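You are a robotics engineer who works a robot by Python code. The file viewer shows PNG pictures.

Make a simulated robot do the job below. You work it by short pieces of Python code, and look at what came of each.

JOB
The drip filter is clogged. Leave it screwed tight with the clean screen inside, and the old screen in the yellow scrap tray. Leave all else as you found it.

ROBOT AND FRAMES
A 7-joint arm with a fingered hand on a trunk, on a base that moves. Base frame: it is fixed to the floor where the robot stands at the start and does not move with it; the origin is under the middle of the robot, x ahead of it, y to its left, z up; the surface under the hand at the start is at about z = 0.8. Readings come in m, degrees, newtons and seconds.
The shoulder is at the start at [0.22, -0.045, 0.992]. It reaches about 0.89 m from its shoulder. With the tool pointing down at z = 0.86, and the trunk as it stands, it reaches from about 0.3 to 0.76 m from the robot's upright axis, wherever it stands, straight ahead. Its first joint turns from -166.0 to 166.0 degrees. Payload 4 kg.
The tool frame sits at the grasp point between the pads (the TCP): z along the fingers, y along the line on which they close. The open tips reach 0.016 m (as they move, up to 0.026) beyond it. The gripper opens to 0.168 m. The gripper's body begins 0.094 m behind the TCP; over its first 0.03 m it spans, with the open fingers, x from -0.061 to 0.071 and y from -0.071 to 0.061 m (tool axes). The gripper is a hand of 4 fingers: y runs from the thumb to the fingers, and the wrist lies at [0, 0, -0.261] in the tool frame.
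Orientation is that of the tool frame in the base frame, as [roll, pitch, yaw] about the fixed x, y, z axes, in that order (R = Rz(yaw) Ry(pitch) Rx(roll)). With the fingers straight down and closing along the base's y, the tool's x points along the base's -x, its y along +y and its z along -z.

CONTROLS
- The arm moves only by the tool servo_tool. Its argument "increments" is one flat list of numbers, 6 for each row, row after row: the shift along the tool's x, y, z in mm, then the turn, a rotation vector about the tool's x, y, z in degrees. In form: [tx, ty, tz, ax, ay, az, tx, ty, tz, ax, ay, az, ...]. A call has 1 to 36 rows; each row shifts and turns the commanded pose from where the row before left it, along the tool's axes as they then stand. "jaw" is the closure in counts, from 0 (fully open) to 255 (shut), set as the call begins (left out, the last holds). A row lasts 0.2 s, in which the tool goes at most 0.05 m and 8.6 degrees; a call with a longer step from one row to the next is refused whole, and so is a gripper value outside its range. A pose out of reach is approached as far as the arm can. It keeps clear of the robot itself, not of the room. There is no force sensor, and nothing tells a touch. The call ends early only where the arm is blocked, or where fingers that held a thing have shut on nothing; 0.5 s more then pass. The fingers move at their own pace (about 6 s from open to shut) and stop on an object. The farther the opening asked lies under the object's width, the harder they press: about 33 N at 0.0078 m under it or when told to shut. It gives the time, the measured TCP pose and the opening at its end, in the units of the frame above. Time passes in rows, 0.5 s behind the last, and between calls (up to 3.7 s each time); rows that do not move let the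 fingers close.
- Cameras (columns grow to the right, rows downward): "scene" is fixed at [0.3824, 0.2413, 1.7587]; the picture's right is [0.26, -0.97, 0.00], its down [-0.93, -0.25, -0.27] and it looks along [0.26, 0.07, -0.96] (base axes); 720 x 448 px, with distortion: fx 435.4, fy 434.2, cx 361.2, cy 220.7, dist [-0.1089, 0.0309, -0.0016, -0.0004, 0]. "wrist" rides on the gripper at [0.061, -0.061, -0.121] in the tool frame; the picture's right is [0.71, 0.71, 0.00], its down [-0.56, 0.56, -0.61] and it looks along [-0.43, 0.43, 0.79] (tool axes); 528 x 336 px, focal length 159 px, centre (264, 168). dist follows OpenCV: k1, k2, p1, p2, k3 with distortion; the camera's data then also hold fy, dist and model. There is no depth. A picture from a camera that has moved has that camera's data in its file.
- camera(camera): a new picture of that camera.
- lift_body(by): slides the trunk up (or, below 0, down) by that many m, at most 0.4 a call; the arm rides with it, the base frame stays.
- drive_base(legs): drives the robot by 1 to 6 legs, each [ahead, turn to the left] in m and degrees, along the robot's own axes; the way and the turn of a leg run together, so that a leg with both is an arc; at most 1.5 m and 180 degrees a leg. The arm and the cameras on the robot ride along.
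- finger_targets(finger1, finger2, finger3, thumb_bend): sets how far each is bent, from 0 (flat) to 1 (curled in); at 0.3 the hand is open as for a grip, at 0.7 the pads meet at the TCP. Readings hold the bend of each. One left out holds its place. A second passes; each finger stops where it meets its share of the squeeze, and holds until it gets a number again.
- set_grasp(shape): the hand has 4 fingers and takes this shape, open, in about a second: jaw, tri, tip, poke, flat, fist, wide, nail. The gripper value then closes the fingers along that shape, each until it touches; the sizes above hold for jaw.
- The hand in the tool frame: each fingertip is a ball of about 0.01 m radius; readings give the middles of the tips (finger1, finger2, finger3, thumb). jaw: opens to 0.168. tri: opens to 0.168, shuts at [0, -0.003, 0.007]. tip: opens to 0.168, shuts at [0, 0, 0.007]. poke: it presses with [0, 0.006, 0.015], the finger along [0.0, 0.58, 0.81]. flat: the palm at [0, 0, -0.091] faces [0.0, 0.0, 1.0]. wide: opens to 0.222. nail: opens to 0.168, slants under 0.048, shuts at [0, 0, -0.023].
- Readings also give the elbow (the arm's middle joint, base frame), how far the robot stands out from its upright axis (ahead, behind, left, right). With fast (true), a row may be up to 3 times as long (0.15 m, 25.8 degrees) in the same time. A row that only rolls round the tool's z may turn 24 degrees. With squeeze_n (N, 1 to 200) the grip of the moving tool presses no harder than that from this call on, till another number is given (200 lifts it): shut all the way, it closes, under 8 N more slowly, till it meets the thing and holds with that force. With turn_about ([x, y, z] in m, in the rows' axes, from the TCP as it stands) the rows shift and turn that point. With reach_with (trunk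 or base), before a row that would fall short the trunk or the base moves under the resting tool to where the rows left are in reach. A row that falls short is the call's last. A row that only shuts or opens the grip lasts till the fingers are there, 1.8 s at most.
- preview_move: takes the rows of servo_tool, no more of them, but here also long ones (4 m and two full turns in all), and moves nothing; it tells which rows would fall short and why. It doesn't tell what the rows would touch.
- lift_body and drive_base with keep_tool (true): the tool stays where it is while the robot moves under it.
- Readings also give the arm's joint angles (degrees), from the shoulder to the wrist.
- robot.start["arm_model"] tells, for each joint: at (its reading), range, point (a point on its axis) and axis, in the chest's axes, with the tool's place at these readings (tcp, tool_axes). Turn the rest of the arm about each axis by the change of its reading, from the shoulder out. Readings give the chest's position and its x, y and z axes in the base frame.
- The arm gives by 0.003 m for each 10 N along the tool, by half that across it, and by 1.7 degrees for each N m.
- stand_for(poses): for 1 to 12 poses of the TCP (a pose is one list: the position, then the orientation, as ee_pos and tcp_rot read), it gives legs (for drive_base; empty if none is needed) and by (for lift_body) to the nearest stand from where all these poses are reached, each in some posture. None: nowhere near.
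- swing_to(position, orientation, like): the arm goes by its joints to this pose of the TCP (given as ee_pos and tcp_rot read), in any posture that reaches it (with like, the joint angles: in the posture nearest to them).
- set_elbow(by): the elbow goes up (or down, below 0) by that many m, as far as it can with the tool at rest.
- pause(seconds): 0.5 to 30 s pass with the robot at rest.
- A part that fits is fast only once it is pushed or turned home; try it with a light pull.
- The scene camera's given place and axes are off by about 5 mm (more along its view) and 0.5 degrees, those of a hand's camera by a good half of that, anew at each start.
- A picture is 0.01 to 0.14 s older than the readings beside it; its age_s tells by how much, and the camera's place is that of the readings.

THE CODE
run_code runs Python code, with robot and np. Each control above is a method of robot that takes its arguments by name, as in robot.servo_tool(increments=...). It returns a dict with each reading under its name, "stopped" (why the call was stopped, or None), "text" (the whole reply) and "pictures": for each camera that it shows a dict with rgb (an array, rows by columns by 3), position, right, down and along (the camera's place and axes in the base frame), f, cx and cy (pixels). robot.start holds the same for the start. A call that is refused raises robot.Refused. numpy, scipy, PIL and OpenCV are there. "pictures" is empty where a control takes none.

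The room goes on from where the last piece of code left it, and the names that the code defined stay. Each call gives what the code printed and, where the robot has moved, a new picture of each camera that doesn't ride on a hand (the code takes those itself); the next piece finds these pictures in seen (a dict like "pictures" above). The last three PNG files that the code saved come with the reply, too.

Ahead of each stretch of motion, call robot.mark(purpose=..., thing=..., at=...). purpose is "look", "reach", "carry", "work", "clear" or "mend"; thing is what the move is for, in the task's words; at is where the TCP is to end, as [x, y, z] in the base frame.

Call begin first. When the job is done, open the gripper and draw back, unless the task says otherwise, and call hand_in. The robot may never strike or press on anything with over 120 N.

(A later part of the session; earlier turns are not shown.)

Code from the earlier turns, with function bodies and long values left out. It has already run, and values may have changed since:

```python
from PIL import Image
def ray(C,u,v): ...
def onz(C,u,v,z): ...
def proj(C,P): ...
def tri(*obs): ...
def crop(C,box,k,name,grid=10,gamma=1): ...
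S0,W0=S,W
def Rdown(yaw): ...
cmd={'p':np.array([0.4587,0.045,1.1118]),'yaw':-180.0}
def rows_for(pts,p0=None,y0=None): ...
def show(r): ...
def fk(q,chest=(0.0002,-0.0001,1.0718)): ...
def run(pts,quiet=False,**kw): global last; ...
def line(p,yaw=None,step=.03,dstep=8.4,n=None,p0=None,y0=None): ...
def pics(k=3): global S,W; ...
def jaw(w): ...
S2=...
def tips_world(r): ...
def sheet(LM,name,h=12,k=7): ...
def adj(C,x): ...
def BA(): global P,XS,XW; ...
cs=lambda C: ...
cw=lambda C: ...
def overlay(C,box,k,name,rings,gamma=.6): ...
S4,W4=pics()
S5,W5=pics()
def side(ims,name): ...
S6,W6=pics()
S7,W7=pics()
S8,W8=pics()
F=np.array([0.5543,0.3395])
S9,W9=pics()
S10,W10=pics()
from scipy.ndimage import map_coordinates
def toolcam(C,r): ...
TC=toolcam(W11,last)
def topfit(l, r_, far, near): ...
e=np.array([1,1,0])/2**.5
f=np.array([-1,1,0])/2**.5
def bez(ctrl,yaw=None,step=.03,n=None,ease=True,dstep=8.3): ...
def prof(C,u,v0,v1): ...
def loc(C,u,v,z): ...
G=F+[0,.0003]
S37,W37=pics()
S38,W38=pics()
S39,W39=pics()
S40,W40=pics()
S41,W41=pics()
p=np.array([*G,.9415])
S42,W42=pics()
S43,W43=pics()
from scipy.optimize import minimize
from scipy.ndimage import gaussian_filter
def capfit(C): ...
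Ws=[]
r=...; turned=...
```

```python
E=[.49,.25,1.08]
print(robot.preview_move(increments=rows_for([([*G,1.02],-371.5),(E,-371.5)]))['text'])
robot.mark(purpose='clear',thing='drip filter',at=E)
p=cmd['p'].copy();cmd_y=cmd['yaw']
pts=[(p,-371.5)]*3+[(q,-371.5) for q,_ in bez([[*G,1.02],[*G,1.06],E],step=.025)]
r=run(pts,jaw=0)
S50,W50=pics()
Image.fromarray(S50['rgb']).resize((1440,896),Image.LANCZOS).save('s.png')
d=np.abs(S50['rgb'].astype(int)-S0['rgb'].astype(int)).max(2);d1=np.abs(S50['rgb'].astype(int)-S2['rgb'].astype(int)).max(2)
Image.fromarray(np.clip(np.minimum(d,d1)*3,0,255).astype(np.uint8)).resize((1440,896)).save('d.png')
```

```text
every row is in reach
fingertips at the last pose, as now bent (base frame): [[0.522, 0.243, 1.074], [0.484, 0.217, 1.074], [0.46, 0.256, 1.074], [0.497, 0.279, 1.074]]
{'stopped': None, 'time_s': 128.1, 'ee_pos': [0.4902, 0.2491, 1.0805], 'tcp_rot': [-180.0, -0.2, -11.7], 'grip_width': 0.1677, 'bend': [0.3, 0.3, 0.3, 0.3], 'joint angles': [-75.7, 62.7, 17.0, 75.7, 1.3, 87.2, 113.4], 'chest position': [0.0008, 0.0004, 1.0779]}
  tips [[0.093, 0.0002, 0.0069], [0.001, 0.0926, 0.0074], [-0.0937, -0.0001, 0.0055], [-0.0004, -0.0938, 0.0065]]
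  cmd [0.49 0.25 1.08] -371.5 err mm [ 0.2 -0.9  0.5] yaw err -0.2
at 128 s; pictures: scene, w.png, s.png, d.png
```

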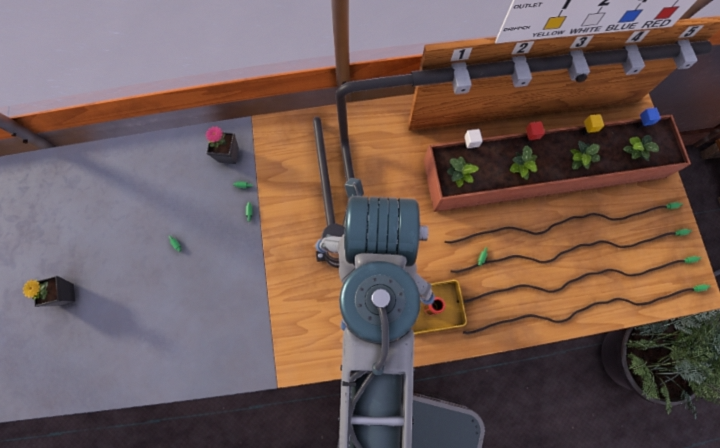

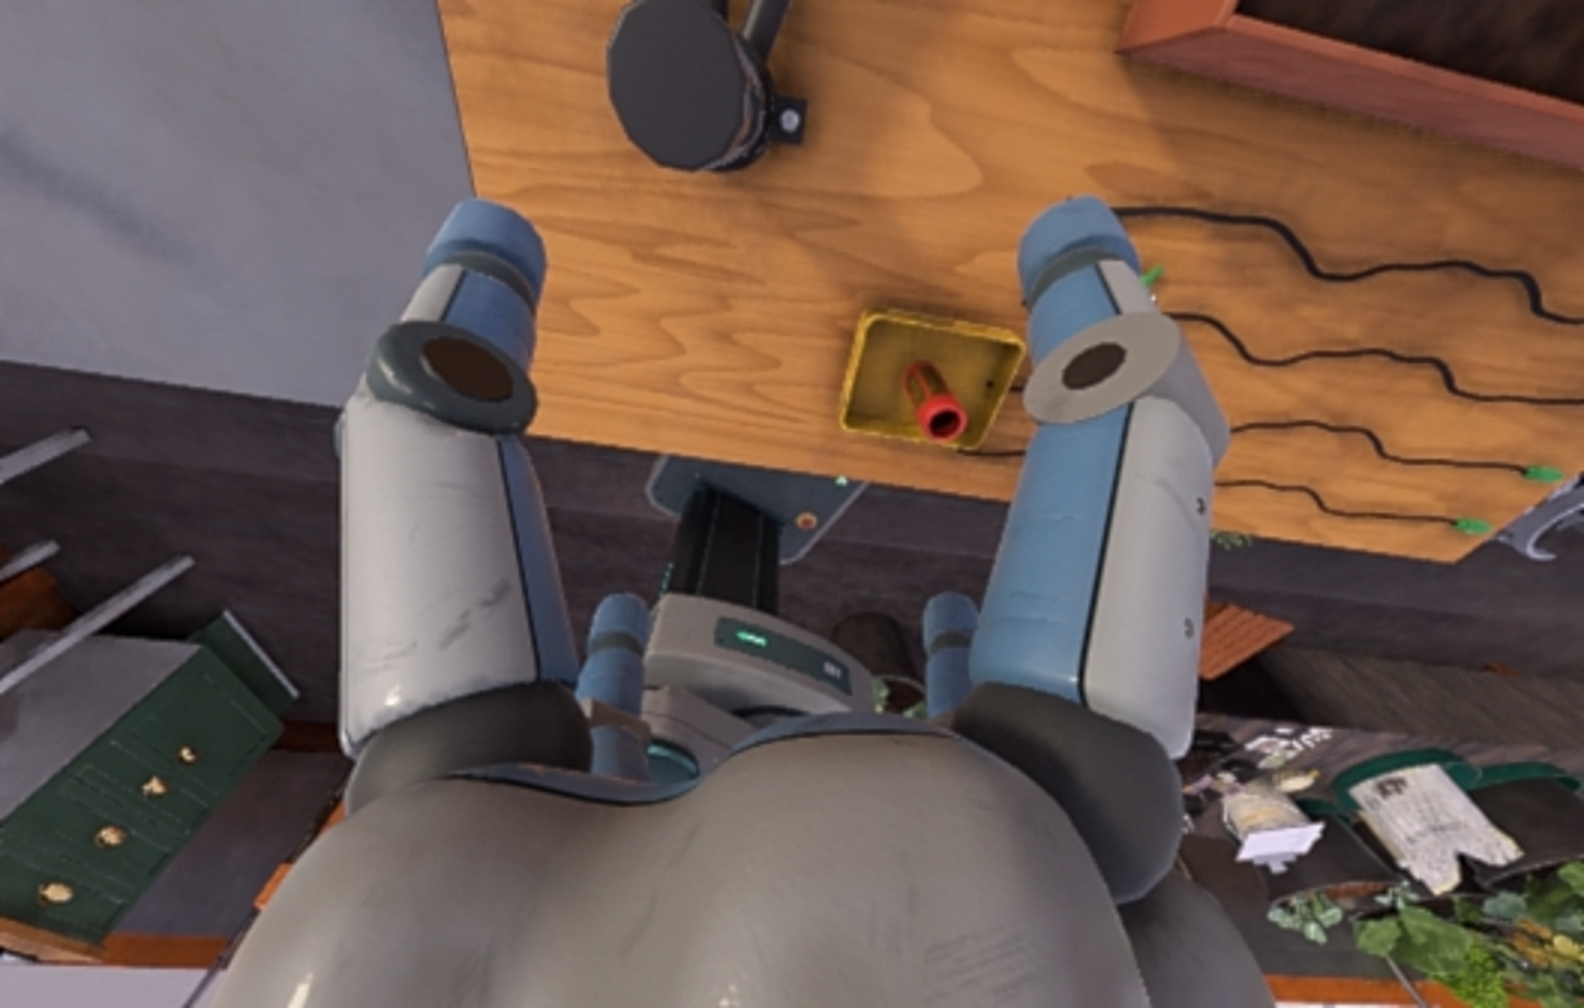

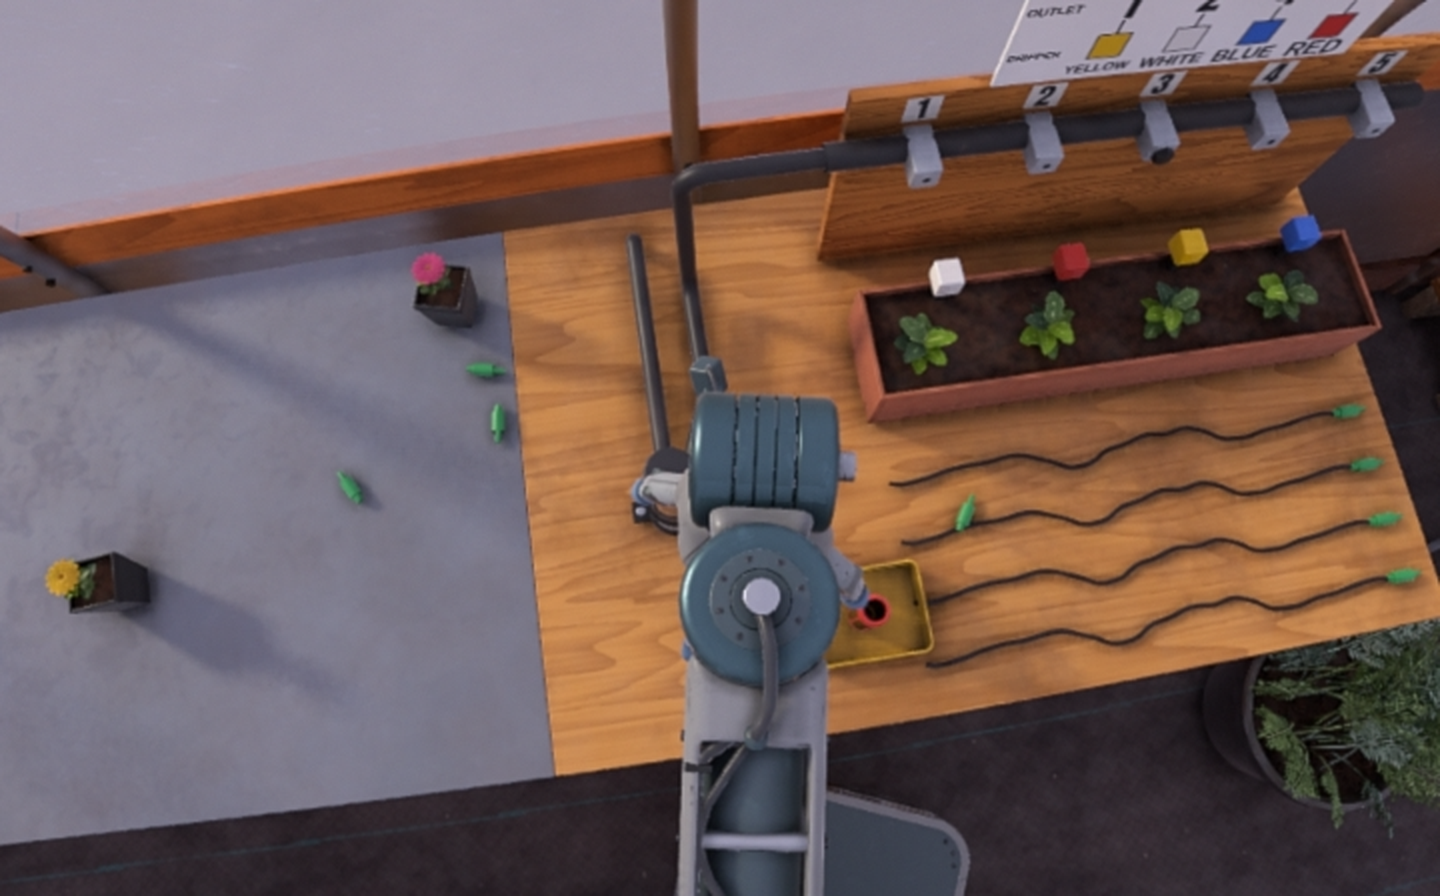

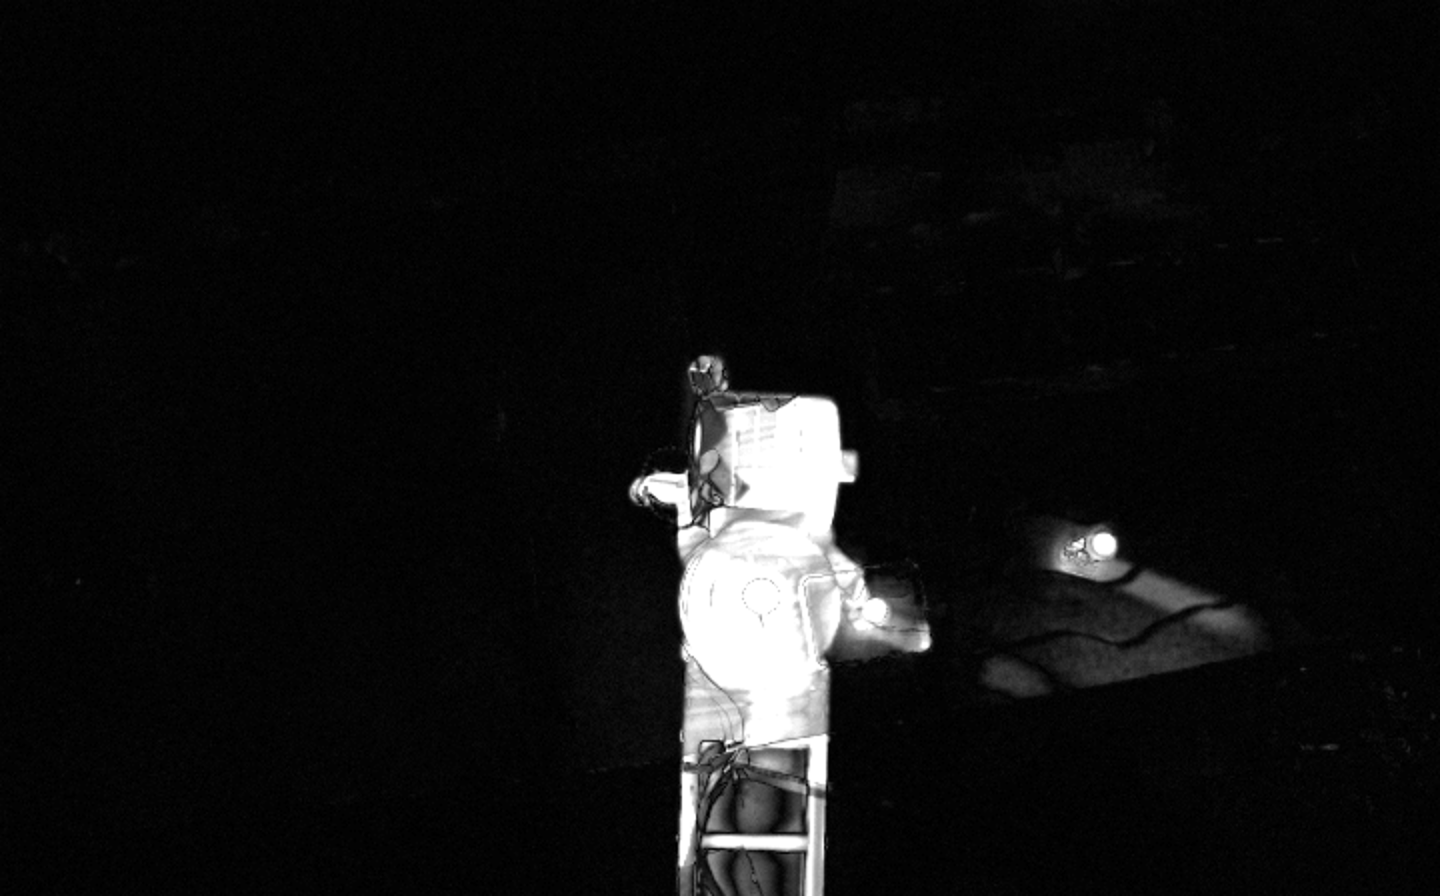

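Request:
hand_in()

```text
Handed in.
```

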